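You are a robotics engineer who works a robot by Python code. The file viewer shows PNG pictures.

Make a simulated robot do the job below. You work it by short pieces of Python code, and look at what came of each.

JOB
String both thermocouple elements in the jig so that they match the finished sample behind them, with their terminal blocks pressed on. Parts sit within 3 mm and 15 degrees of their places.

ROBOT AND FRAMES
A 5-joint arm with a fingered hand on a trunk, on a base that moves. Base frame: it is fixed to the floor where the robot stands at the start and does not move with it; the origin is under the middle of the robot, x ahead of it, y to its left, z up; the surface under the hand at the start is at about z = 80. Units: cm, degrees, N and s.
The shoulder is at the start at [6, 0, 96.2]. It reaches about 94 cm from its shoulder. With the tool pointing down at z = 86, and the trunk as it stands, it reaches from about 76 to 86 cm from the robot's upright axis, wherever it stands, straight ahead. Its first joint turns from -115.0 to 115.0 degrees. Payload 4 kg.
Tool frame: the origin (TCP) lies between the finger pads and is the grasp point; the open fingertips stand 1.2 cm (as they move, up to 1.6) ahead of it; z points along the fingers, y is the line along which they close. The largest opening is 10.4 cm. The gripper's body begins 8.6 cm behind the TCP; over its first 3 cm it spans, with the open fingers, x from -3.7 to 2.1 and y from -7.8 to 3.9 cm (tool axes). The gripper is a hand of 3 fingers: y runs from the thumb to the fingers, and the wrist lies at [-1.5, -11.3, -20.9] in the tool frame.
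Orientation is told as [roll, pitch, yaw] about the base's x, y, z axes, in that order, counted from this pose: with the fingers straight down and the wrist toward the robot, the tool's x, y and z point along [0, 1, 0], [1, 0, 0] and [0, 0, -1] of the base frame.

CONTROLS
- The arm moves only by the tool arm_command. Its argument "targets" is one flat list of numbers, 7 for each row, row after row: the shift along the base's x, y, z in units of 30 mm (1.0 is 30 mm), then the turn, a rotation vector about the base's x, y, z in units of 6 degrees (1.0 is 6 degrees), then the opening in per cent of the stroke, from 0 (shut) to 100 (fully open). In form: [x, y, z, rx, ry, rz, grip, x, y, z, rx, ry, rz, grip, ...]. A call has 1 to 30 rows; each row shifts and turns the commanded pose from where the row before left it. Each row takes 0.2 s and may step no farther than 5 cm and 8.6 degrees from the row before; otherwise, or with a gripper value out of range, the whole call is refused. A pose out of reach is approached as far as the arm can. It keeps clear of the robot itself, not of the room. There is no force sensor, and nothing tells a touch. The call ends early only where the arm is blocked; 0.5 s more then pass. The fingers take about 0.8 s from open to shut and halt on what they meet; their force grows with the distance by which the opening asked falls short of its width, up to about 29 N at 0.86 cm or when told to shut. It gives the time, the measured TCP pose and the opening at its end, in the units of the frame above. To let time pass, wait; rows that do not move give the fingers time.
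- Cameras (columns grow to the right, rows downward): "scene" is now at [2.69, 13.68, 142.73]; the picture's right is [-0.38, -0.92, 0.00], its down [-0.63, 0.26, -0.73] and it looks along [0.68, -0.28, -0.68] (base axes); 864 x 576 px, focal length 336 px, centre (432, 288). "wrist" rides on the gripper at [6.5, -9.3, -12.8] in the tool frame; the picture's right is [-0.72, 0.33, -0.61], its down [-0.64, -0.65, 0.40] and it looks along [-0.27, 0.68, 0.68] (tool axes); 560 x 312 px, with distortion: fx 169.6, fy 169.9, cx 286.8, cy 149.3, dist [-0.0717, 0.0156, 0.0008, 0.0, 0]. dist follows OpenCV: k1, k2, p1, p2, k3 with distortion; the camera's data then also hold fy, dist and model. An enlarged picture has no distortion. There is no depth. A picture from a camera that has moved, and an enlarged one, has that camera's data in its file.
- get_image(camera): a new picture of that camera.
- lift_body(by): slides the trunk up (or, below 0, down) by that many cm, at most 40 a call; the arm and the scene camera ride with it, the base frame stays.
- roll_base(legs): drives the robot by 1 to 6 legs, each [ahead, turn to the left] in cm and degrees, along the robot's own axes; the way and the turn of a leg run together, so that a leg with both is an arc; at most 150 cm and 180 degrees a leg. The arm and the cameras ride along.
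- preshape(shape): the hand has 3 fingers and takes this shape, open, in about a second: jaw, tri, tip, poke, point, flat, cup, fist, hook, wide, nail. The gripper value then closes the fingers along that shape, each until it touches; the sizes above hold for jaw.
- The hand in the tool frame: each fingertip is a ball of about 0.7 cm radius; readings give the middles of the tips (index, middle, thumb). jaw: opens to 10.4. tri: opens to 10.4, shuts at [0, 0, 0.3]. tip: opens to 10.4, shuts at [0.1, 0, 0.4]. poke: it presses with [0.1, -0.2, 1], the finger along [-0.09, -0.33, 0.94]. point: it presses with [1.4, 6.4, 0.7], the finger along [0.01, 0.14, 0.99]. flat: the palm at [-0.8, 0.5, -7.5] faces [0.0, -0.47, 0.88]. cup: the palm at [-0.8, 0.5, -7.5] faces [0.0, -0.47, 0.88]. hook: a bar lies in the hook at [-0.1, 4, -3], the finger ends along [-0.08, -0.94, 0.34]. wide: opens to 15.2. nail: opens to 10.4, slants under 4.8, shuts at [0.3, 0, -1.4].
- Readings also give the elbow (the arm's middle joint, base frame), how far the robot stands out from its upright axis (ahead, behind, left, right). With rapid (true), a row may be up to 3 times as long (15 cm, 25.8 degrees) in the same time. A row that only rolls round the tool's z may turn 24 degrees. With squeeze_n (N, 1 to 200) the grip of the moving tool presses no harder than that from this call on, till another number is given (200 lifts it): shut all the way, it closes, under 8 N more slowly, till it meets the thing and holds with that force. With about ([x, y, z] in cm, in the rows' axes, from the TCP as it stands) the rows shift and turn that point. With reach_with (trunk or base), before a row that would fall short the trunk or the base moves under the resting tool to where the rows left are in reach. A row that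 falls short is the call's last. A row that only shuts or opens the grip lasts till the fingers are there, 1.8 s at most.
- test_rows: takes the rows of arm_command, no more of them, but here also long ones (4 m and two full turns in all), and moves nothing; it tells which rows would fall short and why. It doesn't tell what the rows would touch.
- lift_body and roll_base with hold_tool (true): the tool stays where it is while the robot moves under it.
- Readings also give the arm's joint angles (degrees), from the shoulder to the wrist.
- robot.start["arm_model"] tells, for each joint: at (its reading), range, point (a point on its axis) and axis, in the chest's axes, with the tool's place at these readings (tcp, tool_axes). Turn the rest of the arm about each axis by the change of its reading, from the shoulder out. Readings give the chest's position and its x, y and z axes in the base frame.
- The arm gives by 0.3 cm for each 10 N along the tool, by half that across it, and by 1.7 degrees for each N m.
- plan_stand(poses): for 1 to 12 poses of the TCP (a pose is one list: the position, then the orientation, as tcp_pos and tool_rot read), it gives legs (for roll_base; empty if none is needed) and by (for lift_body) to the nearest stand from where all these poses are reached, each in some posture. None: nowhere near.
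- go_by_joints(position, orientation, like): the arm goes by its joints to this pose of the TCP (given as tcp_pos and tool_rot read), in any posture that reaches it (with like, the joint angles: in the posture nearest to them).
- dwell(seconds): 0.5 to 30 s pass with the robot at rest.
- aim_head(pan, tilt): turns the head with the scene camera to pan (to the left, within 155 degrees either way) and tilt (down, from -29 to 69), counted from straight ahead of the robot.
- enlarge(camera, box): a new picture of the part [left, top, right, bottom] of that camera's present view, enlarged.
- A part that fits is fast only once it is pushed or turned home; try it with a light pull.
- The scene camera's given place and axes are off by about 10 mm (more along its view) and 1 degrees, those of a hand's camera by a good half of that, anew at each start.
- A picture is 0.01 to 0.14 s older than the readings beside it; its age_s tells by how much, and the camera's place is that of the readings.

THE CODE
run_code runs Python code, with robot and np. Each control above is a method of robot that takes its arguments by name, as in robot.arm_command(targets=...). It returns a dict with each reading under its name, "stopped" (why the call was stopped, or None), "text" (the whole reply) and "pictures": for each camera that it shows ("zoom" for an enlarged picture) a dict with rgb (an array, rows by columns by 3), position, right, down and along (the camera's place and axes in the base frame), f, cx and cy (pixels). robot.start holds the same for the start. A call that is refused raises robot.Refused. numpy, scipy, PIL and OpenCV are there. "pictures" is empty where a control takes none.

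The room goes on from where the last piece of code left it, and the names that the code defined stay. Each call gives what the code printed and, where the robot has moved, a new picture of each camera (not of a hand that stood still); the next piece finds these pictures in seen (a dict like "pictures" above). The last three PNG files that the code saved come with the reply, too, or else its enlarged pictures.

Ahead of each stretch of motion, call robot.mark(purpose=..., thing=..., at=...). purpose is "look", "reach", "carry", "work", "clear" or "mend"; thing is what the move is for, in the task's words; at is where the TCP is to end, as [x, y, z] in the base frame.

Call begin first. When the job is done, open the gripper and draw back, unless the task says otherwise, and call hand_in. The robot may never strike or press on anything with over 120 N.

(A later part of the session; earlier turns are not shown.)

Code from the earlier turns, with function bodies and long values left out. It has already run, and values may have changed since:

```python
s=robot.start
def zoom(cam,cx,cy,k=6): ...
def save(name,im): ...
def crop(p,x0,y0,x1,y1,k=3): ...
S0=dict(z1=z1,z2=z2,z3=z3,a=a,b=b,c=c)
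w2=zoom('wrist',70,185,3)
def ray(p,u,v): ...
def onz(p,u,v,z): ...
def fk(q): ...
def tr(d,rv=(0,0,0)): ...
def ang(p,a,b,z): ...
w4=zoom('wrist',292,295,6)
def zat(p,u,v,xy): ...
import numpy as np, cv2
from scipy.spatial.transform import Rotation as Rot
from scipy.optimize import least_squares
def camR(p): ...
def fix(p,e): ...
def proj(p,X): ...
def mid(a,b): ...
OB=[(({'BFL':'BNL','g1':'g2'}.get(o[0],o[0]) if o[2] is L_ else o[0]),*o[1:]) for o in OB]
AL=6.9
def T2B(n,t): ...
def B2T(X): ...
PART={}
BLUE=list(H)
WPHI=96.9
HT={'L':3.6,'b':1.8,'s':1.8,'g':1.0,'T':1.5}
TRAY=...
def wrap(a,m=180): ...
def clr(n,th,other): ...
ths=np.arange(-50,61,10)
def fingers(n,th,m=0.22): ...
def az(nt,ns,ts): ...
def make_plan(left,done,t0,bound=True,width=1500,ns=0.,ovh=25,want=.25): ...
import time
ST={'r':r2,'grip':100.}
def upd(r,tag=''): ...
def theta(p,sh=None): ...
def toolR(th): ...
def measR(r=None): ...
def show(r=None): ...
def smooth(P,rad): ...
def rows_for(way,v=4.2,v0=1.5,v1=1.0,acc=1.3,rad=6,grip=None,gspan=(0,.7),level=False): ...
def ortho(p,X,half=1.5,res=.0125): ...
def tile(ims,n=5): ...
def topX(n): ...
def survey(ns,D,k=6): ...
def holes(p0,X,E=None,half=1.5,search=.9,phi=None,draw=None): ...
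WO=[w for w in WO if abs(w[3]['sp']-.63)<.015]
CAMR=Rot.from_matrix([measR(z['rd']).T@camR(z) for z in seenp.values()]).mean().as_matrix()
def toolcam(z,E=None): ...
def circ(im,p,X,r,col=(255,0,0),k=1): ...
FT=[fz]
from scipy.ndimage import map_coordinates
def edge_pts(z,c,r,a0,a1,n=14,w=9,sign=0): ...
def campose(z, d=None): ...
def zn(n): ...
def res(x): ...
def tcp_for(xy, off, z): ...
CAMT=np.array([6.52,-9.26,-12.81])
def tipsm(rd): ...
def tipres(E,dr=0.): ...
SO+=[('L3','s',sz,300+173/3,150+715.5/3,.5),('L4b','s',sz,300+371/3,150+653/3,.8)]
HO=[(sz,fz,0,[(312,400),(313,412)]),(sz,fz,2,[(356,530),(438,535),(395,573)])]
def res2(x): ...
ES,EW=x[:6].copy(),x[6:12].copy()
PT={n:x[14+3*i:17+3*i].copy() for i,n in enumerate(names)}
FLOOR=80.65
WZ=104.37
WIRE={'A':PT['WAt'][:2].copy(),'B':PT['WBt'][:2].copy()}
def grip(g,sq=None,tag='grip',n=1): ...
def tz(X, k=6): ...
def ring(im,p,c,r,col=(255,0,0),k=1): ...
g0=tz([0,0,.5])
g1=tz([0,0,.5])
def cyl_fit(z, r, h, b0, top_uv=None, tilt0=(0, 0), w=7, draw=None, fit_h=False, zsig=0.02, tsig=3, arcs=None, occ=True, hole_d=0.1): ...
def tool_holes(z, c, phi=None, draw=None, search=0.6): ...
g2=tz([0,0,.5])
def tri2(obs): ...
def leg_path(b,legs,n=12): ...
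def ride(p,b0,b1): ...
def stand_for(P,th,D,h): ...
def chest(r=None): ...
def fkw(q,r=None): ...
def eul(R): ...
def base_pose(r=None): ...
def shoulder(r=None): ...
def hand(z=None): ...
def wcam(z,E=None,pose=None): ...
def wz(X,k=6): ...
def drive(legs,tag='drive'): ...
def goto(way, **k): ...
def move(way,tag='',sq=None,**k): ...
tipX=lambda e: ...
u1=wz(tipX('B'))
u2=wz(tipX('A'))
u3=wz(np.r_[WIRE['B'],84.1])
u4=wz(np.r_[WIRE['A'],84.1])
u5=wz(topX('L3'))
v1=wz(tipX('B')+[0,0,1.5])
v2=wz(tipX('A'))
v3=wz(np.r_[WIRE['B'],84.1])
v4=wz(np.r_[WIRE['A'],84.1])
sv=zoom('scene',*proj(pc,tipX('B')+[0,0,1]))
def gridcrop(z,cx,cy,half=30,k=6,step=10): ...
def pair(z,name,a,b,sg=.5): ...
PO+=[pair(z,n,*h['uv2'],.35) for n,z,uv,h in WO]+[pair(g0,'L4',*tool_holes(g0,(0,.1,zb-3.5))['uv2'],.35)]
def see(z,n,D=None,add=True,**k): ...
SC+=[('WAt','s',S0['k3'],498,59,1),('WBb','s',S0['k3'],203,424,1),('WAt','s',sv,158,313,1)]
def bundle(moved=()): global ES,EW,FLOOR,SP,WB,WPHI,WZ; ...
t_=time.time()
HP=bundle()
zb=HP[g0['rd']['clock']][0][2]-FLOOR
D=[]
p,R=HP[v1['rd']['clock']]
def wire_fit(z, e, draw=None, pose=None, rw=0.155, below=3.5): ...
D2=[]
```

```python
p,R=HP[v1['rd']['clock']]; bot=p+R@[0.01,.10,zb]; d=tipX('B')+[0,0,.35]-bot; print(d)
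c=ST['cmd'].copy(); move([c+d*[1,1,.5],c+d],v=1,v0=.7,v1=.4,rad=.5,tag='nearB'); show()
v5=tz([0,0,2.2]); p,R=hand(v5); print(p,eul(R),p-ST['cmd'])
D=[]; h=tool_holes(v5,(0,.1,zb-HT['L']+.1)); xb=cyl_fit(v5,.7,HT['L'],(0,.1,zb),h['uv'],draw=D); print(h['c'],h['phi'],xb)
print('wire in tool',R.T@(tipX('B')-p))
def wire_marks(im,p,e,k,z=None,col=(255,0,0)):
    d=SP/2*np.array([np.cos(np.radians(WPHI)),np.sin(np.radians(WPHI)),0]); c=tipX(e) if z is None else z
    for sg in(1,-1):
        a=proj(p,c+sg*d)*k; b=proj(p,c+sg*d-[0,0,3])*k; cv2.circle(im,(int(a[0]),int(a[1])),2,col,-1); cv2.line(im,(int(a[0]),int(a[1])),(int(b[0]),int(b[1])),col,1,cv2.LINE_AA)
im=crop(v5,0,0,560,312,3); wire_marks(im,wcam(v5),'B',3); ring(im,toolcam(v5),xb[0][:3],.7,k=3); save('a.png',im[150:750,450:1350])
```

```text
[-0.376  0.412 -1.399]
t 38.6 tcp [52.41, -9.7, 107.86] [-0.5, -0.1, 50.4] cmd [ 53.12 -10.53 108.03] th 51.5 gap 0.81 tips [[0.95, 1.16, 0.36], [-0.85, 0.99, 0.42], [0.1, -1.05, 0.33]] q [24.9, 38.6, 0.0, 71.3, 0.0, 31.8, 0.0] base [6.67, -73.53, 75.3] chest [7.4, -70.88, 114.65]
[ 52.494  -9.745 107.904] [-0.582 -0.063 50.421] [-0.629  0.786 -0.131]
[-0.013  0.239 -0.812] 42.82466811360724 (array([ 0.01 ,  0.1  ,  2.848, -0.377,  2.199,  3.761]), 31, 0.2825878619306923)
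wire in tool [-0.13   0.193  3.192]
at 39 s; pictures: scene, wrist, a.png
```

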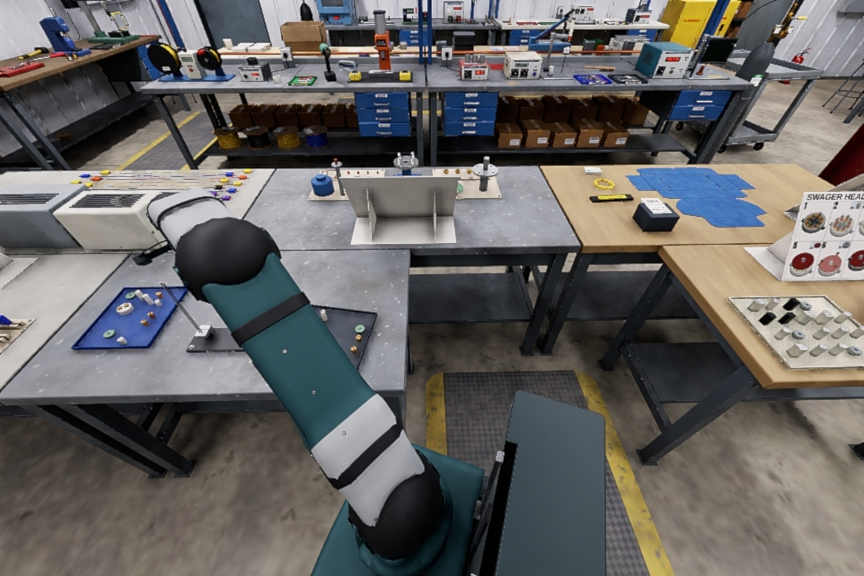

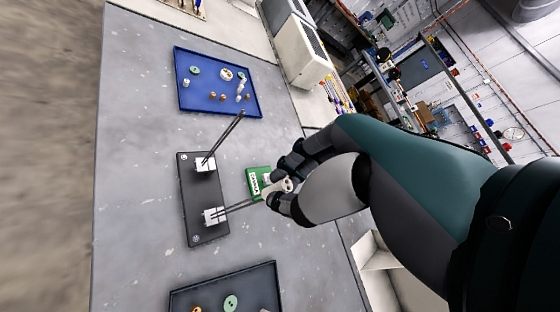

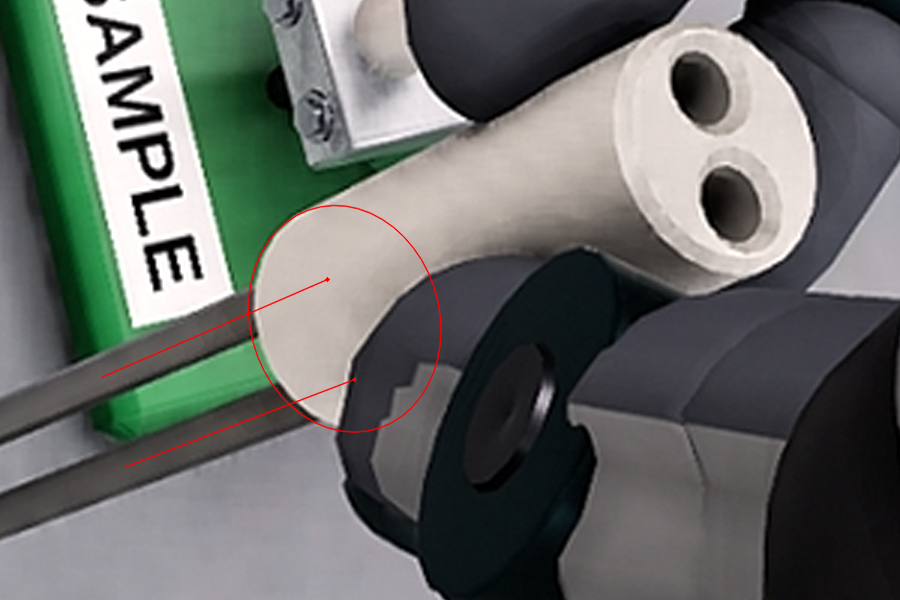

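```python
RW=.16
def wire_model(e,cam,lo,hi,tips=True,n=10):
    d=SP/2*np.array([np.cos(np.radians(WPHI)),np.sin(np.radians(WPHI)),0]); P=[];T=[];N=[];I=[]
    for i,sg in enumerate((1,-1)):
        c=np.r_[WIRE[e],WZ-.1]+sg*d; e1=cam-c; e1[2]=0; e1/=np.linalg.norm(e1); e2=np.array([-e1[1],e1[0],0])
        for sd in (1,-1):
            for u in np.linspace(lo,hi,n): P.append(c+sd*RW*e2-[0,0,u]); T.append([0,0,1.]); N.append(sd*e2); I.append((i,0))
        if tips:
            for a in np.radians(np.r_[np.linspace(-55,55,7),180+np.linspace(-55,55,7)]): nn=np.cos(a)*e1+np.sin(a)*e2; P.append(c+RW*nn); T.append([-nn[1],nn[0],0]); N.append(nn); I.append((i,1))
    P,T,N,I=map(np.array,(P,T,N,I)); ok=np.ones(len(P),bool); dd=P-cam
    for i,sg in enumerate((1,-1)):
        c=np.r_[WIRE[e],0]+sg*d; t=((c[:2]-cam[:2])@dd[:,:2].T)/(dd[:,:2]**2).sum(1); Q=cam+t[:,None]*dd
        ok&=~((I[:,0]!=i)&(np.linalg.norm(Q[:,:2]-c[:2],axis=1)<RW+.05)&(Q[:,2]<WZ+.15))
    return P[ok],T[ok],N[ok],I[ok]
def hidden(P,p,R,cam,held):
    # true where the thumb or the held part covers the point
    tips=tipsm(ST['r']); B=[(tips[2]+[0,0,.1],.95),(tips[2]+[0,-.6,-1],1.05),(tips[2]+[0,-1.3,-2.2],1.35),(tips[2]+[0,-1.9,-3.8],1.5),(tips[0],.85),(tips[1],.85),(tips[0]+[0,1,-1.3],1.1)]
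    dd=P-cam; L=np.linalg.norm(dd,axis=1); dd=dd/L[:,None]; hid=np.zeros(len(P),bool)
    for c,rr in B: v=p+R@c-cam; hid|=(np.linalg.norm(np.cross(dd,v),axis=1)<rr)&(dd@v<L)
    if held is not None:
        b,r_,h_=held
        for u in np.linspace(0,h_,8):
            c=p+R@(b-[0,0,u]); t=(c[2]-cam[2])/dd[:,2]; Q=cam+t[:,None]*dd; hid|=(np.linalg.norm(Q-c,axis=1)<r_+.08)&(t<L)
    return hid
STACK={'A':[],'B':[]}
def stack_top(e): return WB+sum(HT[n[0]] for n in STACK[e])
def refine(zs,held=None,draw=None,sig=.05):
    # zs: [(picture, element)]; shifts the hand so that the wires' edges fit
    p0,R=hand(zs[0][0]); items=[]
    for z,e in zs:
        cam=wcam(z,pose=(p0,R)); free=WZ-.1-stack_top(e); cp=cam['position']
        P,T,N,I=wire_model(e,cp,.15,min(4.5,max(.3,free-.2))); uv=proj(cam,P)
        ok=~hidden(P,p0,R,cp,held)&(uv>8).all(1)&(uv<[552,304]).all(1)
        if ok.sum()<4: continue
        P,T,N,I=P[ok],T[ok],N[ok],I[ok]; g=cv2.GaussianBlur(z['rgb'].astype(np.float32),(0,0),.7)
        G=np.sqrt(np.minimum(np.sqrt(sum(cv2.Sobel(g[...,c],-1,1,0)**2+cv2.Sobel(g[...,c],-1,0,1)**2 for c in range(3)))/8,30))
        items.append((z,cam,P,T,N,I,g,G))
    gr=np.arange(-.16,.161,.02); best=(-1e9,np.zeros(3))
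    for a in gr:
        for b in gr:
            d=np.array([a,b,0]); sc=sum(map_coordinates(G,proj(cam,P-d).T[::-1]-.5,order=1).sum() for z,cam,P,T,N,I,g,G in items)/max(1,sum(len(i[2]) for i in items))-.04*(a*a+b*b)/sig**2
            if sc>best[0]: best=(sc,d)
    d=best[1]
    for ww in (3,2.2):
        M=[]
        for z,cam,P,T,N,I,g,G in items:
            uv=proj(cam,P-d); t=proj(cam,P-d+.01*T)-uv; n2=np.c_[t[:,1],-t[:,0]]; n2/=np.linalg.norm(n2,axis=1)[:,None]
            ss=np.arange(-ww,ww+.01,.1); Q=uv[:,None]+ss[None,:,None]*n2[:,None]
            pr=np.stack([map_coordinates(g[...,c],[Q[...,1]-.5,Q[...,0]-.5],order=3,mode='nearest') for c in range(3)],-1)
            Gd=np.linalg.norm(np.gradient(pr,axis=1),axis=2)*10; i=Gd.argmax(1); ok=(Gd.max(1)>5)&(i>0)&(i<len(ss)-1)
            M.append((cam,P[ok],Q[np.arange(len(P)),i][ok],n2[ok],I[ok,1]))
        def f(d): return np.concatenate([((proj(cam,P-d)-E)*n2).sum(1)/np.where(I==1,2.,2.2) for cam,P,E,n2,I in M]+[d/sig])
        so=least_squares(f,d); d=so.x
    sd=np.sqrt(np.diag(np.linalg.inv(so.jac.T@so.jac)))
    if draw is not None:
        for z,cam,P,T,N,I,g,G in items:
            uv=proj(cam,P-d); c=uv[I[:,1]==1].mean(0) if I[:,1].any() else uv.mean(0); x0,y0=int(np.clip(c[0]-60,0,440)),int(np.clip(c[1]-45,0,222)); im=crop(z,x0,y0,x0+120,y0+90,3).copy()
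            for q in (uv-[x0,y0])*3: cv2.circle(im,(int(q[0]),int(q[1])),1,(255,0,0),-1)
            draw.append(im)
    print('refine shift',d.round(3),'sd',sd.round(3),'n',[(len(m[1]),int(m[4].sum())) for m in M],'rms px %.2f'%(2.1*np.sqrt(np.mean(so.fun[:-3]**2))))
    return p0+d,R
HELD=(np.array([.01,.1,zb]),.7,HT['L']); D=[]
p,R=refine([(v1,'B'),(v2,'A')],HELD,D); print(p,HP[v1['rd']['clock']][0])
v6=wz(tipX('A')-[0,0,1]); p,R=refine([(v5,'B'),(v6,'A')],HELD,D); print(p,'wire in tool',R.T@(tipX('B')-p))
save('a.png',tile(D,4))
```

```text
refine shift [-0.076  0.046 -0.009] sd [0.011 0.008 0.019] n [(61, 24), (62, 22)] rms px 0.51
[ 52.989 -10.201 109.342] [ 53.033 -10.188 109.311]
refine shift [-0. -0.  0.] sd [0.012 0.01  0.019] n [(30, 0), (61, 21)] rms px 0.40
[ 52.494  -9.745 107.904] wire in tool [-0.13   0.193  3.192]
at 39 s; pictures: a.png
```

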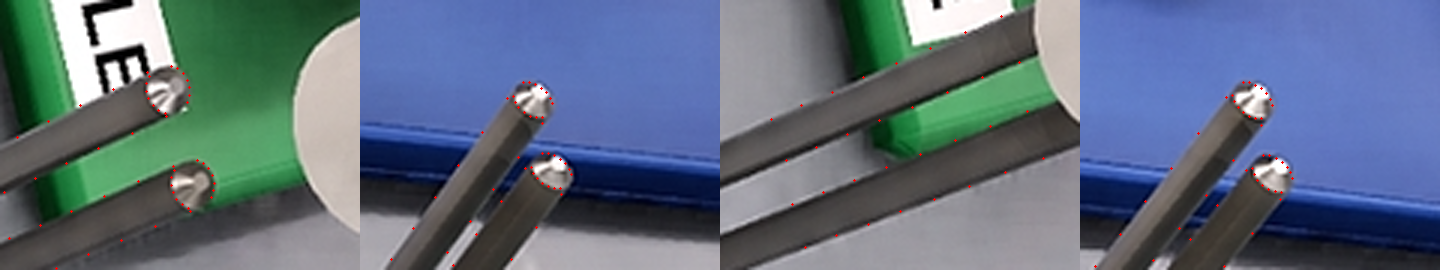

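```python
import scipy.optimize as _so
def least_squares(f,x0,**k):
    x0=np.array(x0,float); x0[np.abs(x0)<1e-9]=0
    return _so.least_squares(f,x0,**k)
p,R=refine([(v5,'B'),(v6,'A')],HELD,D); print(p,'wire in tool',R.T@(tipX('B')-p),'bead',xb[0][:3])
```

```text
refine shift [-0.005  0.004 -0.009] sd [0.012 0.01  0.019] n [(29, 0), (65, 25)] rms px 0.30
[ 52.489  -9.74  107.895] wire in tool [-0.137  0.193  3.183] bead [0.01  0.1   2.848]
at 39 s; pictures: none, as the robot has not moved
```

```python
d=R@[-.147,.07,0]; d[2]=-.08
move([ST['cmd']+d],tag='trimB'); show()
v7=tz([0,0,2.2]); v8=wz(tipX('A')-[0,0,1]); D=[]
p,R=refine([(v7,'B'),(v8,'A')],HELD,D); h=tool_holes(v7,(0,.1,zb-HT['L']+.1)); xb=cyl_fit(v7,.7,HT['L'],(0,.1,zb),h['uv'])
print(p,p-ST['cmd'],'wire in tool',R.T@(tipX('B')-p),'bead',xb[0],'yaw err',wrap(eul(R)[2]+h['phi']-WPHI))
```

```text
t 39.1 tcp [52.71, -9.86, 107.86] [-0.6, -0.1, 50.3] cmd [ 53.28 -10.57 107.95] th 51.3 gap 0.81 tips [[0.95, 1.16, 0.36], [-0.85, 0.99, 0.42], [0.1, -1.05, 0.33]] q [25.1, 38.6, 0.0, 71.2, 0.0, 31.8, -0.1] base [6.67, -73.53, 75.3] chest [7.41, -70.89, 114.65]
refine shift [-0.08   0.025 -0.002] sd [0.012 0.009 0.019] n [(33, 0), (61, 21)] rms px 0.25
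[ 52.689  -9.847 107.88 ] [-0.592  0.723 -0.074] wire in tool [0.088 0.146 3.165] bead [ 0.01   0.1    2.848 -0.379  2.2    3.761] yaw err -3.7524202946360248
at 39 s; pictures: scene, wrist, 106_zoom.png, 107_zoom.png
```

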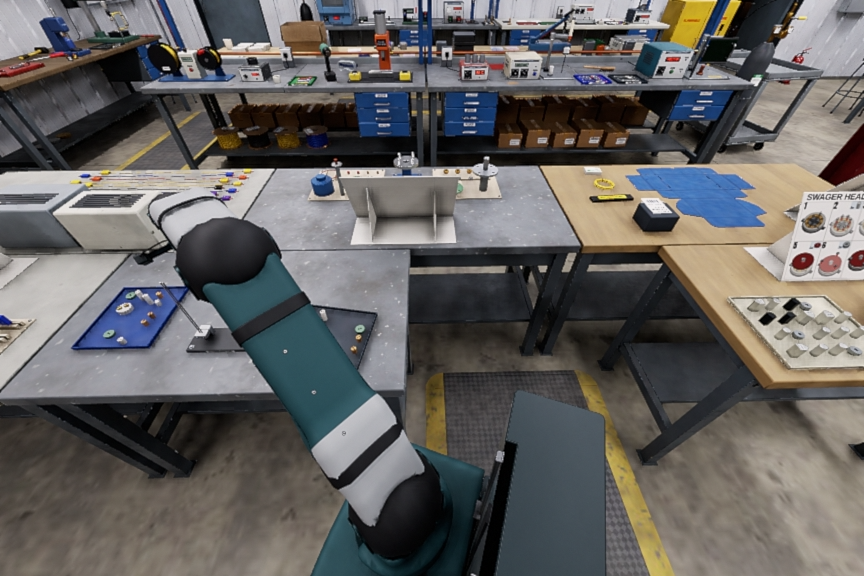

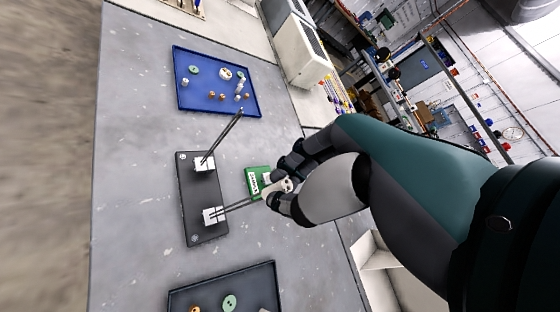

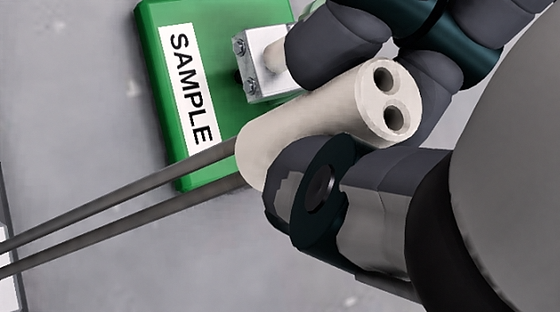

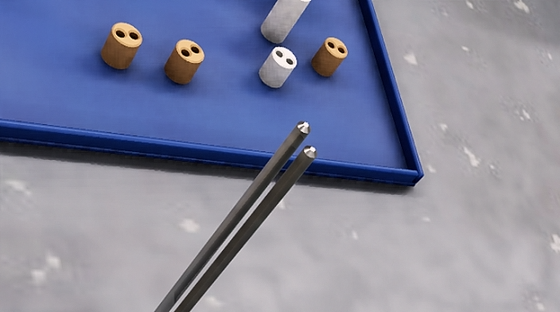

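```python
robot.mark(purpose='work',thing='thread the long white bead on the right wires',at=[52.7,-9.8,106.4])
d=R@[.04,.02,0]; c=ST['cmd'].copy()
move([c+d+[0,0,-.25],c+d+[0,0,-1.5]],v=.4,v0=.25,v1=.3,acc=.05,rad=.1,tag='insB'); show()
v9=tz([0,0,1.5]); v10=wz(tipX('A')-[0,0,1]); D=[]
p,R=refine([(v9,'B'),(v10,'A')],HELD); h=tool_holes(v9,(0,.1,zb-HT['L']+.1)); xb=cyl_fit(v9,.7,HT['L'],(0,.1,zb),h['uv'],draw=D)
print(p,p-ST['cmd'],'wire in tool',R.T@(tipX('B')-p),'bead',h['c'],h['sp'],xb[0],'yaw err',wrap(eul(R)[2]+h['phi']-WPHI)); save('a.png',D[0])
```

```text
t 40.6 tcp [52.79, -9.85, 106.39] [-0.6, -0.1, 50.3] cmd [ 53.26 -10.53 106.45] th 51.2 gap 0.81 tips [[0.95, 1.16, 0.36], [-0.85, 0.99, 0.42], [0.1, -1.05, 0.33]] q [25.1, 39.6, 0.0, 72.1, 0.0, 29.9, 0.0] base [6.67, -73.53, 75.3] chest [7.41, -70.89, 114.65]
refine shift [-0.129  0.053 -0.048] sd [0.012 0.011 0.018] n [(22, 0), (64, 24)] rms px 0.87
[ 52.686  -9.777 106.384] [-0.577  0.752 -0.07 ] wire in tool [0.024 0.096 1.67 ] bead [-0.015  0.253 -0.812] 0.6435319114938982 [ 0.027  0.077  2.849 -0.693  2.795  3.761] yaw err -3.383238302600148
at 41 s; pictures: scene, wrist, a.png
```

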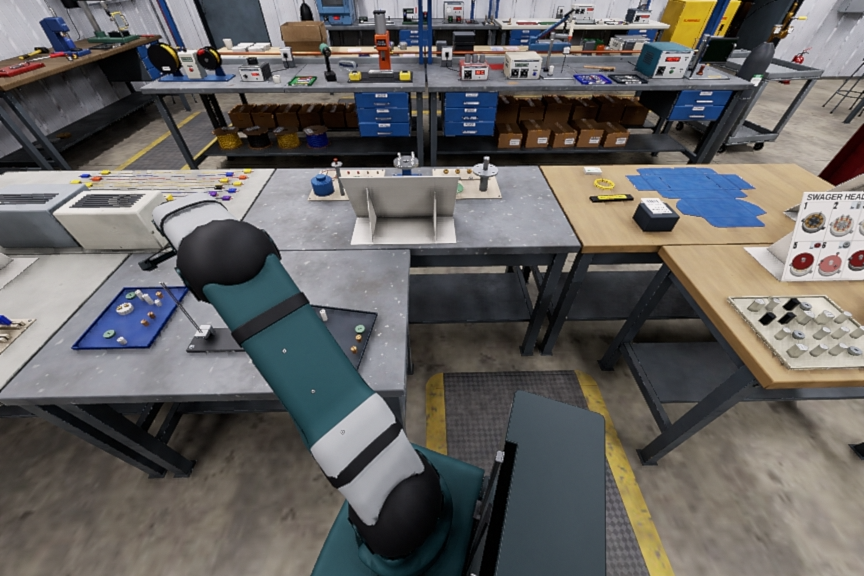

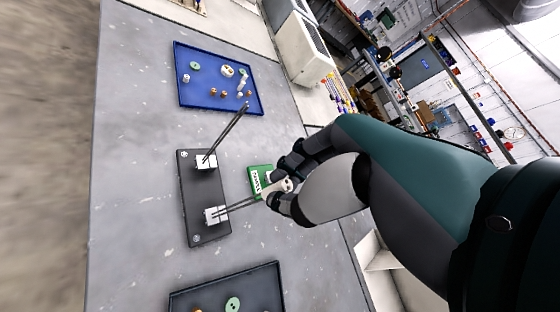

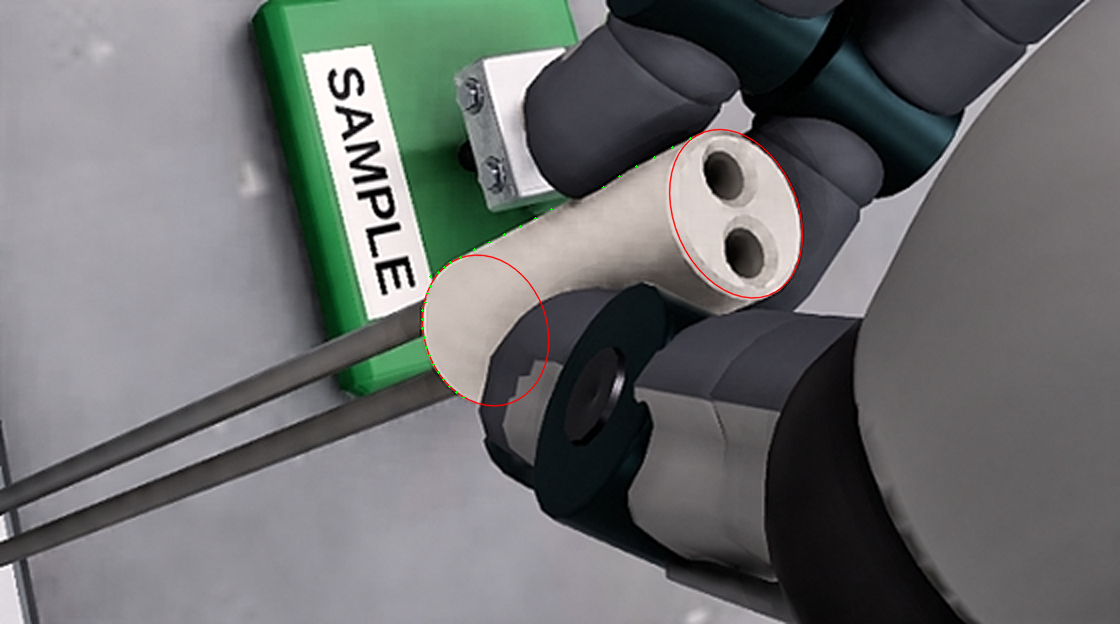

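```python
robot.mark(purpose='clear',thing='let the long white bead slide down',at=[52.7,-9.8,106.4])
grip(24); show()
a1=wz(np.r_[WIRE['B'],86.5]); a2=tz([0,0,1.5]); im=crop(a2,0,0,560,312,1); wire_marks(im,wcam(a2),'B',1); save('a.png',tile([a1['rgb'],im],2))
```

```text
t 41.7 tcp [52.79, -9.84, 106.4] [-0.6, -0.1, 50.3] cmd [ 53.26 -10.53 106.45] th 51.2 gap 2.39 tips [[0.93, 1.9, 0.38], [-0.89, 1.98, 0.29], [0.08, -2.03, 0.34]] q [25.0, 39.6, 0.0, 72.1, 0.0, 29.9, 0.0] base [6.67, -73.53, 75.3] chest [7.41, -70.88, 114.65]
at 42 s; pictures: scene, wrist, a.png
```

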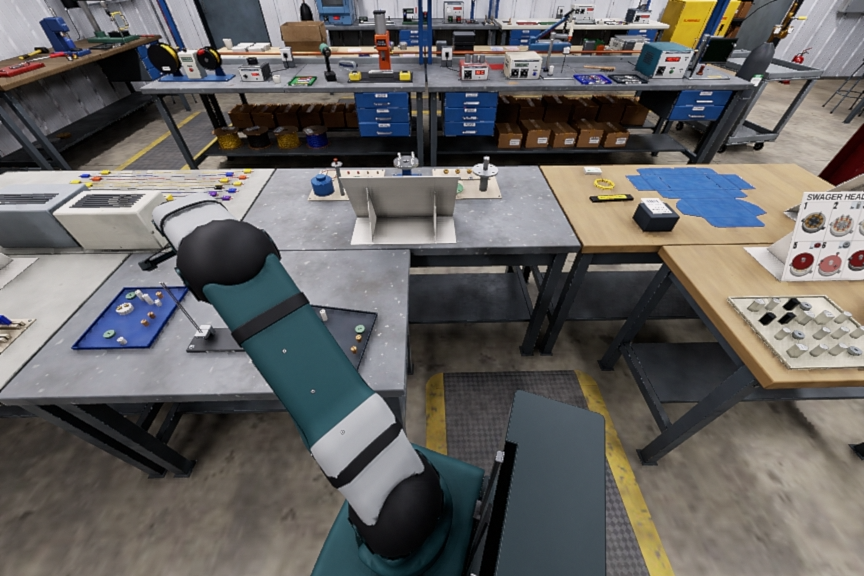

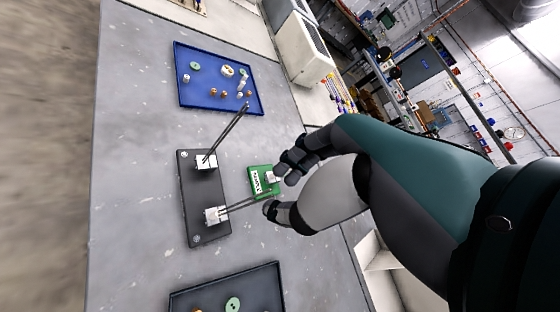

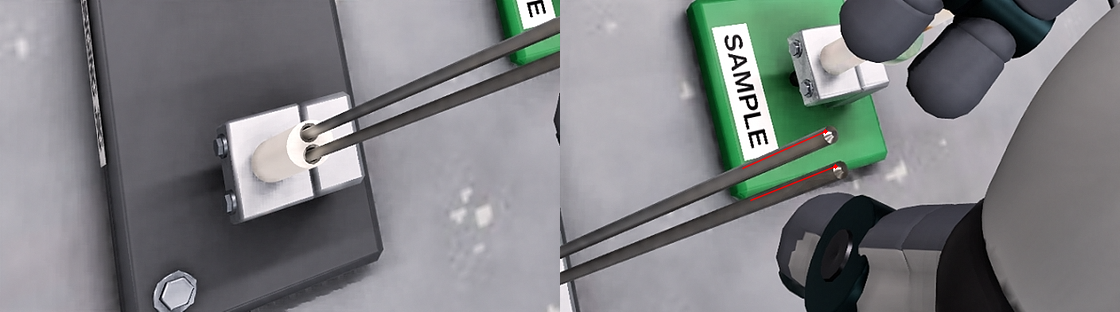

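```python
STACK['B'].append('L4'); LEFT=[n for n in PART if n!='L4']
D=[]
cs=dict(BNL=None,BFL=None,BFR=None,BNR=None,KFL=None)
KNL=np.r_[TRAY['black'][0],81.4]
for k,X in [(k,PT[k]) for k in cs]+[('KNL',KNL)]:
    X=np.r_[X[:2],81.4]; z=wz(X); im,W=ortho(wcam(z),X,2,.02)
    for a in range(0,201,50): cv2.line(im,(a,0),(a,200),(255,255,0),1); cv2.line(im,(0,a),(200,a),(255,255,0),1)
    cv2.putText(im,k,(3,14),0,.5,(255,0,0),1); D.append(im); print(k,X)
z=wz(np.r_[PART['T']['p'],82.5]); zT=z; D.append(ortho(wcam(z),np.r_[PART['T']['p'],82.6],2,.02)[0])
# rim seen from the first pick
for k,z in (('KFR',FT[0]),):
    X=np.r_[PT[k][:2],81.4]; im,W=ortho(wcam(z),X,2,.02)
    for a in range(0,201,50): cv2.line(im,(a,0),(a,200),(255,255,0),1); cv2.line(im,(0,a),(200,a),(255,255,0),1)
    D.append(im); print(k,X)
save('a.png',tile(D,4))
sm=wz([68,-2,95],5); save('b.png',zT['rgb'])
```

```text
BNL [44.774 38.567 81.4  ]
BFL [69.004 41.472 81.4  ]
BFR [71.783 20.05  81.4  ]
BNR [47.14  16.918 81.4  ]
KFL [ 67.686 -21.746  81.4  ]
KNL [ 45.566 -20.005  81.4  ]
KFR [ 66.144 -46.688  81.4  ]
at 42 s; pictures: a.png, b.png
```

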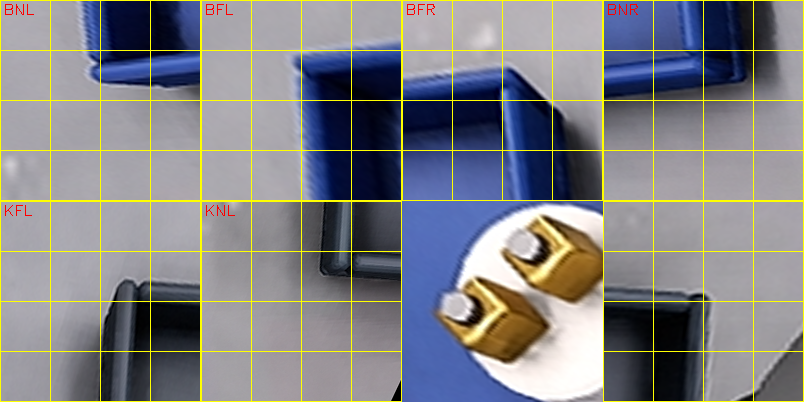

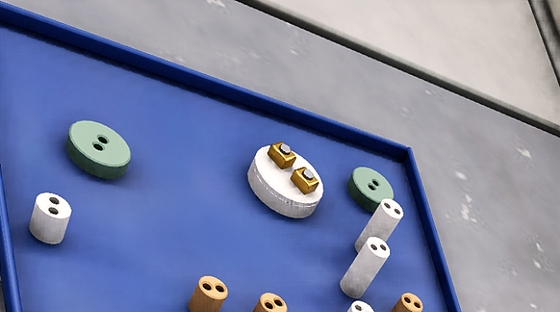

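```python
pw=wcam(zT)['position']
def oray(X,px,py): 
    Y=np.array([X[0]+2-px*.02,X[1]+2-py*.02,81.4]); return pw,(Y-pw)/np.linalg.norm(Y-pw)
def trir(rs):
    A=sum(np.eye(3)-np.outer(d,d) for o,d in rs); b=sum((np.eye(3)-np.outer(d,d))@o for o,d in rs); X=np.linalg.solve(A,b)
    return X,[round(float(np.linalg.norm(np.cross(X-o,d))),2) for o,d in rs]
def oldrays(n): return [ray(fix(p,ES if cam=='s' else EW),u,v) for nn,cam,p,u,v,sg in OB if nn==n and p['f']>400]
CO={}
for k,(px,py) in dict(BNL=(97,71),BFL=(98,61),BFR=(106,72),BNR=(100,62),KFL=(127,87)).items():
    CO[k],e=trir(oldrays(k)+[oray(PT[k],px,py)]); print(k,CO[k],e)
CO['KFR'],e=trir(oldrays('KFR')+[ray(wcam(FT[0]),738/2.5,416/2.5)]); print(CO['KFR'],e)
zr=np.mean([v[2] for v in CO.values()]); o,d=oray(KNL,135,65); CO['KNL']=o+d*(zr-o[2])/d[2]; o,d=oldrays('KNR')[0]; CO['KNR']=o+d*(zr-o[2])/d[2]; print(CO['KNL'],CO['KNR'],zr)
TRAY={'blue':[CO[k][:2] for k in('BNL','BFL','BFR','BNR')],'black':[CO[k][:2] for k in('KNL','KFL','KFR','KNR')]}
X,e=trir(oldrays('T')+[ray(wcam(zT),296.5,161)]); print('T',X,e); PART['T']['p']=X[:2]; ZS=X[2]
a=onz(wcam(zT),284,148.5,ZS);b=onz(wcam(zT),309.3,173.3,ZS); print(np.degrees(np.arctan2(*(a-b)[1::-1]))%180,np.linalg.norm(a-b),PART['T']['phi'])
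o,d=oldrays('T2')[0]; o2,d2=oldrays('T2')[1]; print('T2',o+d*(ZS-o[2])/d[2],o2+d2*(ZS-o2[2])/d2[2],PART['T2']); PART['T2']['p']=((o+d*(ZS-o[2])/d[2]+o2+d2*(ZS-o2[2])/d2[2])/2)[:2]
RAD={'L':.7,'b':.7,'s':.7,'g':1.4,'T':2.0}; HT.update(g=1.0,b=1.88,s=1.88,L=3.76,T=1.5); RIMH=zr-FLOOR
GH={'L':2.4,'b':1.35,'s':1.35,'g':.72,'T':.85}
FM=[(0,0,.72),(.35,.42,.72),(.7,.84,.75),(1.05,1.25,.88),(1.35,2.2,.8),(1.6,3.2,.95)]; TM=[(0,0,.72),(.15,0,.75),(.45,.75,.78),(.9,1.5,.85),(1.3,2.3,1.15),(1.6,3.3,1.0)]
def fingers(n,th,m=0.2,dy=0):
    r=RAD[n[0]]; h=GH[n[0]]; yf=np.sqrt((r+.7)**2-.84**2)+m; yt=r+.7+m
    S=np.array([(x_,yf+a+dy,h+b,c) for x_ in(.84,-.84) for a,b,c in FM]+[(.04,-yt-a+dy,h+.11+b,c) for a,b,c in TM])
    c,s_=np.cos(np.radians(th)),np.sin(np.radians(th))
    return PART[n]['p']+S[:,1:2]*[c,s_]+S[:,0:1]*[-s_,c],S[:,2],S[:,3]
def clr(n,th,other,**k):
    xy,z,r=fingers(n,th,**k)
    if other=='rim':
        C=TRAY['blue' if n in BLUE else 'black']; best=9
        for i in range(4):
            e=C[(i+1)%4]-C[i]; e=e/np.linalg.norm(e); d=np.abs((xy-C[i])@np.array([-e[1],e[0]]))-.2
            best=min(best,(np.hypot(np.maximum(d,0),np.maximum(z-RIMH,0))-r).min())
        return best
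    d=np.linalg.norm(xy-PART[other]['p'],axis=1)-RAD[other[0]]
    return (np.hypot(np.maximum(d,0),np.maximum(z-HT[other[0]],0))-r).min()
print('      ',ths)
for n in LEFT:
    rows=[]
    for o in ['rim']+[k for k in LEFT if k!=n]:
        c=np.array([clr(n,t+AL,o) for t in ths])
        if c.min()<.3: rows.append((o,c.round(1)))
    print(n,B2T(PART[n]['p']).round(1),'delta',round(wrap(WPHI-PART[n]['phi'])))
    for o,c in rows: print('    ',o,c)
for bd in (True,False):
    b_=make_plan(LEFT,{'A':0,'B':1},B2T(shoulder())[1],bd,width=3000,ns=1.); print(bd,b_[0])
    for p_ in b_[5]: print('  ',*p_)
```

```text
BNL [44.797 38.497 81.877] [0.01, 0.01]
BFL [68.493 41.143 82.169] [0.01, 0.01]
BFR [71.801 20.19  81.592] [0.18, 0.34, 0.38]
BNR [46.966 16.991 82.155] [0.1, 0.1]
KFL [ 67.984 -21.932  80.443] [0.26, 0.26]
[ 66.395 -46.926  81.029] [0.12, 0.13, 0.23, 0.1]
[ 44.856 -19.278  81.544] [ 44.355 -45.123  81.544] 81.54416707531776
T [60.743 34.278 82.692] [0.05, 0.03, 0.06]
138.869905080219 1.8271342402030029 131.95029245569108
T2 [ 50.81  -35.606  82.692] [ 50.781 -35.499  82.692] {'p': array([ 50.666, -35.415]), 'phi': np.float64(65.85072383272022)}
       [-50 -40 -30 -20 -10   0  10  20  30  40  50  60]
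g1 [70.3 28.4] delta 39
     rim [-0.4 -0.6 -0.7 -0.7 -0.7 -0.7 -0.7 -0.7 -0.7 -0.6 -0.5 -0.2]
     L1 [ 1.7  2.2  2.6  3.   3.4  3.4  2.9  2.3  1.6  1.   0.4 -0.1]
L1 [69.  23.7] delta -69
     L2 [ 1.2  1.5  1.7  2.   2.3  1.9  1.5  1.   0.6  0.2 -0.  -0.2]
L2 [67.2 20.3] delta 75
     L1 [ 2.   2.1  1.9  1.6  1.4  1.   0.6  0.2 -0.1 -0.3 -0.2 -0. ]
b1 [70.  18.6] delta -69
     L2 [-0.8 -1.2 -1.2 -1.2 -0.7 -0.2  0.3  0.8  1.3  1.7  1.5  1.2]
s1 [66.4 17.1] delta -52
     L2 [ 1.   1.4  1.8  1.5  1.2  1.   0.7  0.3 -0.1 -0.5 -0.8 -0.8]
     b1 [1.4 1.1 0.8 0.4 0.2 0.1 0.1 0.3 0.2 0.1 0.1 0.3]
b2 [61.1 16.4] delta 61
     b3 [ 0.7  0.4  0.1 -0.2 -0.3 -0.3 -0.2  0.   0.3  0.7  1.   1.3]
b3 [58.  16.7] delta 87
     b2 [-0.1 -0.3 -0.4 -0.4 -0.2 -0.2 -0.4 -0.4 -0.3 -0.   0.2  0.5]
s2 [51.4 19.6] delta 10
     rim [ 0.5  0.3  0.1  0.  -0.  -0.1 -0.   0.   0.1  0.3  0.5  0.8]
g2 [54.3 25.3] delta 26
T [64.4 26.7] delta -35
     L1 [-0.4 -0.4 -0.3 -0.5 -0.1  0.6  1.4  2.1  2.7  3.2  3.7  4.2]
g3 [ 53.8 -49.9] delta -21
     rim [ 0.   0.3  0.6  1.1  1.6  1.8  1.4  0.9  0.6  0.3  0.  -0.1]
     b4 [ 1.6  1.2  0.6  0.1 -0.3 -0.4 -0.4 -0.2  0.3  0.8  1.3  1.8]
b4 [ 49.9 -50. ] delta -48
     rim [-0.   0.1  0.2  0.4  0.6  0.9  0.8  0.6  0.3  0.1 -0.  -0.1]
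     g3 [0.4 0.3 0.2 0.3 0.3 0.5 0.4 0.3 0.2 0.2 0.3 0.5]
b5 [ 46.  -49.2] delta 48
     rim [ 0.   0.1  0.3  0.5  0.7  0.9  0.9  0.6  0.4  0.1 -0.  -0.1]
     b4 [0.5 0.3 0.2 0.3 0.5 0.3 0.2 0.4 0.6 0.9 1.3 1.6]
s3 [ 51.2 -41.2] delta -31
T2 [ 46.2 -41.4] delta 31
     s3 [ 1.7  1.   0.3 -0.2 -0.4 -0.2 -0.4 -0.3  0.1  0.7  1.3  2. ]
g4 [ 52.4 -32.7] delta -23
     s4 [ 2.1  1.6  1.   0.5  0.1 -0.2 -0.2  0.   0.5  1.   1.5  2. ]
s4 [ 48.1 -33.1] delta -86
     b6 [-0.3 -0.1  0.1  0.5  0.8  1.1  1.4  1.5  1.2  1.   0.7  0.5]
b6 [ 46.5 -30.5] delta -15
     s4 [-0.2 -0.4 -0.4 -0.2  0.1  0.3  0.6  0.8  1.1  1.4  1.6  1.3]
L3 [ 58.7 -38.2] delta 26
True 2379.047436298091
   L1 A -11.0 26 39 -43 0.76
   g2 A 39.0 -16 -15 10 1.46
   g4 B -15.0 -21 29 -43 0.54
   b2 A 58.0 -36 -30 25 0.26
   b6 B -30.0 -3 -2 -18 0.27
   s2 A 56.0 -37 19 -27 0.26
   s4 B 19.0 -49 -67 44 4.22
   b1 A -14.0 24 43 -45 0.37
   L2 A 56.0 -29 -58 45 1.05
   b4 B -58.0 7 25 -40 0.41
   g1 A 25.0 2 -50 41 -0.66
   L3 B -50.0 10 -55 36 2.26
   g3 B -55.0 4 -3 -17 1.64
   s1 A -3.0 16 30 -37 3.75
   b3 A 59.0 -38 -65 49 2.49
   s3 B -65.0 24 -11 -7 0.6
   T A -11.0 30 -2 -6 2.39
   b5 B -24.0 -31 -33 17 0.26
   T2 B -33.0 -12 -34 19 1.68
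False 2280.0964442839168
   L3 A -62.0 21 -62 47 2.29
   g4 B -62.0 28 -22 5 0.37
   g2 A 20.0 4 -35 30 1.38
   b5 A -36.0 -18 -35 30 0.38
   b6 B -35.0 4 -7 -11 0.45
   s1 B -7.0 19 15 -33 0.27
   s4 A 16.0 -47 -59 46 4.17
   b4 B -59.0 9 23 -39 0.39
   b2 A 58.0 -36 -30 25 0.26
   L1 B -11.0 26 28 -43 0.76
   L2 A 56.0 -29 -58 45 0.64
   g3 B -58.0 7 -6 -13 1.49
   g1 A 24.0 2 -51 42 -0.65
   s2 A -21.0 38 -63 48 0.26
   s3 B -63.0 22 -10 -9 0.57
   b1 B -10.0 21 37 -48 0.77
   T B 37.0 -11 33 -46 3.84
   b3 A 61.0 -39 -62 48 2.46
   T2 A -52.0 11 -53 42 1.83
at 42 s; pictures: none, as the robot has not moved
```

```python
SAMPLE=np.array([68.0,-2.3]); ZC=111.
def hand(z=None):
    rd=ST['r'] if z is None else z['rd']; p,R=fkw(rd['joint angles'],rd); Ps=[np.array(rd['tcp_pos']),p]; Rs=[measR(rd),R]; w=[1,.15]
    if z is not None: Rh=camR(z)@CAMR.T; Ps.append(z['position']-Rh@CAMT); Rs.append(Rh); w.append(1)
    return np.average(Ps,0,w),Rot.from_matrix(Rs).mean().as_matrix()
def segdist(a,b,xy,top):
    P=a+(b-a)*np.linspace(0,1,10)[:,None]; return np.hypot(np.linalg.norm(P[:,:2]-xy,axis=1),np.maximum(P[:,2]-top,0)).min()
def arm_clear(p,sh,below=1.2,skip=None):
    R=toolR(theta(p,sh)); W=p+R@[-1.5,-11.3,-20.9]; d=W-sh; D=min(np.linalg.norm(d),69.7); u=d/np.linalg.norm(d); n=np.array([0,0,1.])-u*u[2]; n/=np.linalg.norm(n)
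    a=(34.14**2-35.66**2+D*D)/(2*D); El=sh+a*u+np.sqrt(max(34.14**2-a*a,0))*n
    caps=[(p+R@[0,-3,below-1.2],p+R@[0,3,below-1.2],1.3),(p+R@[0,-4,-4],p+R@[0,4,-4],2.5),(p+R@[-.5,2,-8],p+R@[-1,-5,-12],4),(p+R@[-1,-5,-12],W,5.5),(W,El,6),(p+R@[6.5,-9.3,-12.8],p+R@[2,-10,-17],3.2),(El,sh,6.5)]
    obs=[(WIRE[e],106.3 if len(STACK[e])==10 else WZ,2. if len(STACK[e])==10 else 1.4 if len(STACK[e])>6 else .6) for e in 'AB' if e!=skip]+[(SAMPLE,106.,2.)]
    best=99
    for xy,top,r in obs:
        for a_,b_,rr in caps:
            P=a_+(b_-a_)*np.linspace(0,1,10)[:,None]; best=min(best,np.hypot(np.maximum(np.linalg.norm(P[:,:2]-xy,axis=1)-r,0),np.maximum(P[:,2]-top,0)).min()-rr)
    return best
def path_clear(way,below=1.2,skip=None,**k):
    rows,Q=rows_for(way,**k); sh=shoulder(); Q=np.vstack([ST['cmd'],Q]); Q=np.vstack([Q[1:],(Q[1:]+Q[:-1])/2])
    return min(arm_clear(q,sh,below,skip) for q in Q)
def link(b0,B1):
    # cheapest way from b0 to each row of B1 (table frame): an arc, with a turn on the spot before or after it where needed
    d=B1[:,:2]-b0[:2]; L=np.linalg.norm(d,axis=1); c=np.degrees(np.arctan2(d[:,1],d[:,0])); sg=np.where(np.abs(wrap(c-(b0[2]+B1[:,2])/2,360))<90,1,-1); c=np.where(sg>0,c,c+180); c=b0[2]+wrap(c-b0[2],360)
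    best=np.full(len(B1),1e9); out=np.zeros((len(B1),4))
    for hs in (np.full(len(B1),b0[2]),2*c-B1[:,2],c):
        t1=hs-b0[2]; ta=2*(c-hs); t2=B1[:,2]-hs-ta; a=sg*L/np.sinc(np.radians(ta)/2/np.pi)
        nmax=np.max([b0[0]+a*u*np.sinc(np.radians(ta*u)/2/np.pi)*np.cos(np.radians(hs+ta*u/2)) for u in np.linspace(.15,1,7)],0)
        cost=np.abs(a)+.45*(np.abs(t1)+np.abs(t2))+.15*np.abs(ta)+14*((np.abs(t1)>1.2)*1+(np.abs(t2)>1.2))+1e6*(nmax>max(1.,b0[0]+.3))+1e6*(np.abs(ta)>100)
        m=cost<best; best[m]=cost[m]; out[m]=np.c_[t1,a,ta,t2][m]
    return best,out
def stand_grid(st,fine):
    # st: list of (xy, wanted hand azimuth or None); the first entry fixes the ray
    P=B2T(st[0][0]); th=st[0][1]-AL; Dg,Hg=np.meshgrid(np.arange(46,77.1,.5 if fine else 2.),np.arange(30,141,1. if fine else 5.)); Dg,Hg=Dg.ravel(),Hg.ravel()
    t=np.radians(th); S=np.c_[P[0]-Dg*np.cos(t)+1.5*np.sin(t),P[1]-Dg*np.sin(t)-1.5*np.cos(t)]; B=np.c_[S-6*np.c_[np.cos(np.radians(Hg)),np.sin(np.radians(Hg))],Hg]
    ok=B[:,0]<=1.; pen=np.zeros(len(B))
    for xy,w in st:
        d=B2T(xy)-S; D=np.linalg.norm(d,axis=1); a=np.degrees(np.arctan2(d[:,1],d[:,0])-np.arcsin(1.5/D)); ok&=(D<=77.2)&(np.abs(Hg-a)<=101); pen+=1.5*np.maximum(D-73,0)
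        if w is not None: pen+=1.5*np.maximum(np.abs(a+AL-w)-1,0)
    return B[ok],pen[ok]
def plan_drive(stands):
    G=[stand_grid(st,i==0) for i,st in enumerate(stands[:3])]
    G=G[:next((i for i,g in enumerate(G) if len(g[0])==0),len(G))]
    V=None
    for i in range(len(G)-1,0,-1):
        B,pen=G[i]; Vn=pen.copy()
        if V is not None: Vn+=np.array([(link(b,Bn)[0]+V).min() for b in B])
        V,Bn=Vn,B
    b=base_pose(); b0=np.r_[B2T(b),b[2]-AL]; B,pen=G[0]; c,o=link(b0,B); c=c+pen
    if V is not None:
        idx=np.argsort(c)[:400]; tot=c[idx]+.8*np.array([min((link(B[i],Bn)[0]+V).min(),400) for i in idx]); j=idx[np.argmin(tot)]
    else: j=np.argmin(c)
    assert c[j]<1e5
    t1,a,ta,t2=o[j]; legs=[]
    if abs(t1)>1.2: legs.append([0,t1])
    else: ta+=2*t1
    legs.append([a,ta])
    if abs(t2)>1.2: legs.append([0,t2])
    return legs
def stands_from(plan,t_now=None):
    # groups the plan's picks and placings into stands
    out=[]; t=t_now
    for n,e,ts,thp,tpl,thq,cl in plan:
        for xy,th,tt in ((PART[n]['p'],thp,ts),(WIRE[e],thq,tpl)):
            if t is not None and abs(tt-t)<=(1.5 if xy is not WIRE[e] else 2.5):
                if out: out[-1].append((xy,th+AL))
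            else: out.append([(xy,th+AL)]); t=tt
    return out
def mid_pose(legs,target,z,start=None):
    # arm pose for the drive: part of the swing before it, the rest after it; keeps the hand over our own bench
    b0=base_pose(); path=leg_path(b0,legs,8); p0=ST['cmd'] if start is None else start; p1=ride(np.r_[target[:2],z],path[-1],b0); sh=shoulder()
    a0,a1=[np.arctan2(*(p-sh)[1::-1]) for p in(p0,p1)]; a1=a0+wrap(a1-a0,2*np.pi); r0,r1=[np.linalg.norm((p-sh)[:2]) for p in(p0,p1)]; best=None
    for f in np.linspace(0,1,11):
        a=a0+f*(a1-a0); r=min(r0+f*(r1-r0),74.); m=np.r_[sh[:2]+r*np.array([np.cos(a),np.sin(a)]),z]
        T=np.array([B2T(ride(m,b0,b)) for b in path]); c=np.abs(T[:,1]+10).max()+100*((T[:,1]>62)&(T[:,0]>58)).any()+100*(T[:,1]<-110).any()
        if best is None or c<best[0]: best=(c,m,T,f)
    return best
def swing(p0,p1,z=None):
    # waypoints round the shoulder where the straight line would cut in too close
    sh=shoulder(); a0,a1=[np.arctan2(*(p-sh)[1::-1]) for p in(p0,p1)]; da=wrap(a1-a0,2*np.pi); r0,r1=[np.linalg.norm((p-sh)[:2]) for p in(p0,p1)]
    k=int(abs(np.degrees(da))//40)
    return [np.r_[sh[:2]+(r0+(r1-r0)*u)*np.array([np.cos(a0+da*u),np.sin(a0+da*u)]),p0[2]+(p1[2]-p0[2])*u] for u in (np.arange(k)+1)/(k+1)]
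def lean_off(p):
    c,M=chest(); sft=M[:2,2]*c[2]; t=np.radians(theta(p)); v=np.array([-np.sin(t),np.cos(t)]); return np.r_[.8*(sft@v)*v,0]
def true2cmd(p): return np.array(p,float)-lean_off(p)-ST.get('bias',np.zeros(3))
PLAN=make_plan(LEFT,{'A':0,'B':1},B2T(shoulder())[1],True,width=3000,ns=1.)[5]
sts=stands_from(PLAN,B2T(shoulder())[1]); t_=time.time(); legs=plan_drive(sts); print(legs,time.time()-t_)
b1=leg_path(base_pose(),legs)[-1]; print(B2T(b1),b1[2]-AL)
c,m,T,f=mid_pose(legs,PART[PLAN[0][0]]['p'],109.5); print(c,m,f,T.round(0).tolist()); print(lean_off(ST['cmd']),hand()[0]-ST['cmd'])
```

```text
[[0, np.float64(13.758115923410458)], [np.float64(56.48608669967277), np.float64(9.766133752390601)]] 0.16864585876464844
[  0.665 -17.439] 92.0
43.01097573124813 [ 78.296 -43.923 109.5  ] 0.8 [[72.0, -53.0], [72.0, -51.0], [71.0, -49.0], [70.0, -46.0], [69.0, -44.0], [69.0, -42.0], [68.0, -40.0], [66.0, -38.0], [65.0, -36.0], [65.0, -27.0], [65.0, -19.0], [65.0, -11.0], [65.0, -2.0], [64.0, 6.0], [63.0, 15.0], [62.0, 23.0], [61.0, 31.0]]
[-0.706  0.581  0.   ] [-0.471  0.691 -0.043]
at 42 s; pictures: none, as the robot has not moved
```

```python
NAME={'L':'long white bead','b':'brown bead','s':'short white bead','g':'green spacer disc','T':'terminal block'}; SIDE={'A':'left','B':'right'}
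YB={'L':.17,'b':.17,'s':.17,'g':.1,'T':.08}
def opening(n,m=.22):
    r=RAD[n[0]]; return (np.sqrt((r+.7)**2-.84**2)+r+.7+2*m-1.4)/.103
def grasp_z(n): return FLOOR+GH[n[0]]+.40
def go_pick(n,stands=None,m=.25,dy=0.,rise=2.8):
    ST['n']=n; g=opening(n,m); thing=NAME[n[0]]; zs=FLOOR+HT[n[0]]+3.9; c=ST['cmd'].copy(); up=c+[0,0,max(rise,108.6-c[2])]; pre=[up]
    if stands:
        legs=plan_drive(stands); _,mp,T,f=mid_pose(legs,PART[n]['p'],up[2]+.7,up)
        way=[up+[0,0,.7]] if np.linalg.norm((mp-up)[:2])<4 else [up]+swing(up,mp)+[mp]
        robot.mark(purpose='clear',thing='draw the hand up from the wires',at=[float(a) for a in way[-1]])
        move(way,grip=g,gspan=(.4,1),rad=2.5 if len(way)<3 else 4,v0=1.2,tag='off')
        robot.mark(purpose='reach',thing=thing,at=[*map(float,PART[n]['p']),float(grasp_z(n))]); drive(legs); pre=[]
    else: robot.mark(purpose='reach',thing=thing,at=[*map(float,PART[n]['p']),float(grasp_z(n))])
    tg=true2cmd(tcp_for(PART[n]['p'],(-.04,YB[n[0]]-dy),zs)); p0=pre[-1] if pre else ST['cmd']
    for zv in (zs+6,zs+10,zs+14,zs+18,p0[2],p0[2]+2):
        via=np.r_[tg[:2],zv]; way=pre+swing(p0,via)+[via,tg]; cl=path_clear(way,skip=None if not pre else ST.get('e'),rad=9)
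        if cl>2.0 and (not pre or path_clear(way[:],rad=9)>-2.): break
    if pre:
        # leave the wires straight up before anything else
        C=smooth([ST['cmd']]+way,9); near=np.linalg.norm(C[:,:2]-c[:2],axis=1); print('leaving: lowest z once 4 mm aside',C[(near>.4)&(near<5),2].min().round(1))
    print('via z',round(zv,1),'clear',round(cl,1)); assert cl>1.2
    move(way,grip=g,gspan=(.3,.8),rad=9,v1=.8,tag='over '+n); show()
def look_part(n,D,dy=0.):
    z=wz(topX(n)); h=see(z,n,D,add=False,phi=PART[n]['phi']); p,R=hand(z)
    ST['seen']=(z,h,p,R); t=R.T@(h['c']-p); print('part in tool',t.round(2),'hand',p.round(2),eul(R).round(1))
    return z,h,p,R
def grid_ortho(z,X,half=5,res=.025,marks=()):
    im,W=ortho(wcam(z),X,half,res); im=im.copy(); px=lambda P:(int(round((X[1]+half-P[1])/res)),int(round((X[0]+half-P[0])/res)))
    for C in TRAY.values():
        for i in range(4): cv2.line(im,px(C[i]),px(C[(i+1)%4]),(255,255,0),1)
    for P,r in marks: cv2.circle(im,px(P),int(r/res),(255,0,0),1,cv2.LINE_AA)
    return im
ST['e']='B'
go_pick('L1',sts)
D=[]; look_part('L1',D)
for n in ('L2','g1','s1','b1'): see(wz(topX(n)),n,D,phi=PART[n]['phi'])
zr1=wz(np.r_[PART['g1']['p']+[1,0],81.4],3.5); zT2=wz(np.r_[PART['T']['p'],82.3],5)
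save('a.png',tile([cv2.resize(d,(180,180)) for d in D],5)); save('b.png',tile([zr1['rgb'],zT2['rgb']],2))
```

```text
drive [[0.0, 13.8], [56.5, 9.8]] 4.2 s aim [  2.7 -17.2  98.9] got [  2.8  -17.21  98.73] off [ 0.02 -0.13 -0.06] lean 0.02
via z 94.1 clear 13.2
t 51.4 tcp [65.54, 31.45, 88.07] [0.0, -0.1, 32.9] cmd [65.52 31.69 88.08] th 32.8 gap 1.73 tips [[0.77, 1.55, 0.31], [-0.92, 1.48, 0.46], [0.05, -1.58, 0.35]] q [65.8, 68.0, 0.0, 51.9, 0.0, 22.9, 0.0] base [2.76, -17.1, 98.7] chest [2.84, -17.34, 114.29]
L1 [65.727 31.584] d [ 0.06 -0.19] phi 166.0 (165.4) sp 0.644 sc 1.34 
part in tool [-0.05  0.11  3.97] hand [65.6  31.56 88.04] [-0.  -0.1 32.9]
L2 [64.382 28.017] d [ 0.06 -0.22] phi 22.3 (21.9) sp 0.643 sc 1.18 
g1 [66.454 36.493] d [ 0.03 -0.17] phi 57.3 (57.7) sp 0.643 sc 1.84 
s1 [63.921 24.772] d [ 0.05 -0.21] phi 150.0 (149.3) sp 0.644 sc 1.16 
b1 [67.291 26.654] d [ 0.06 -0.2 ] phi 166.3 (166.1) sp 0.642 sc 1.47
at 51 s; pictures: scene, wrist, a.png, b.png
```

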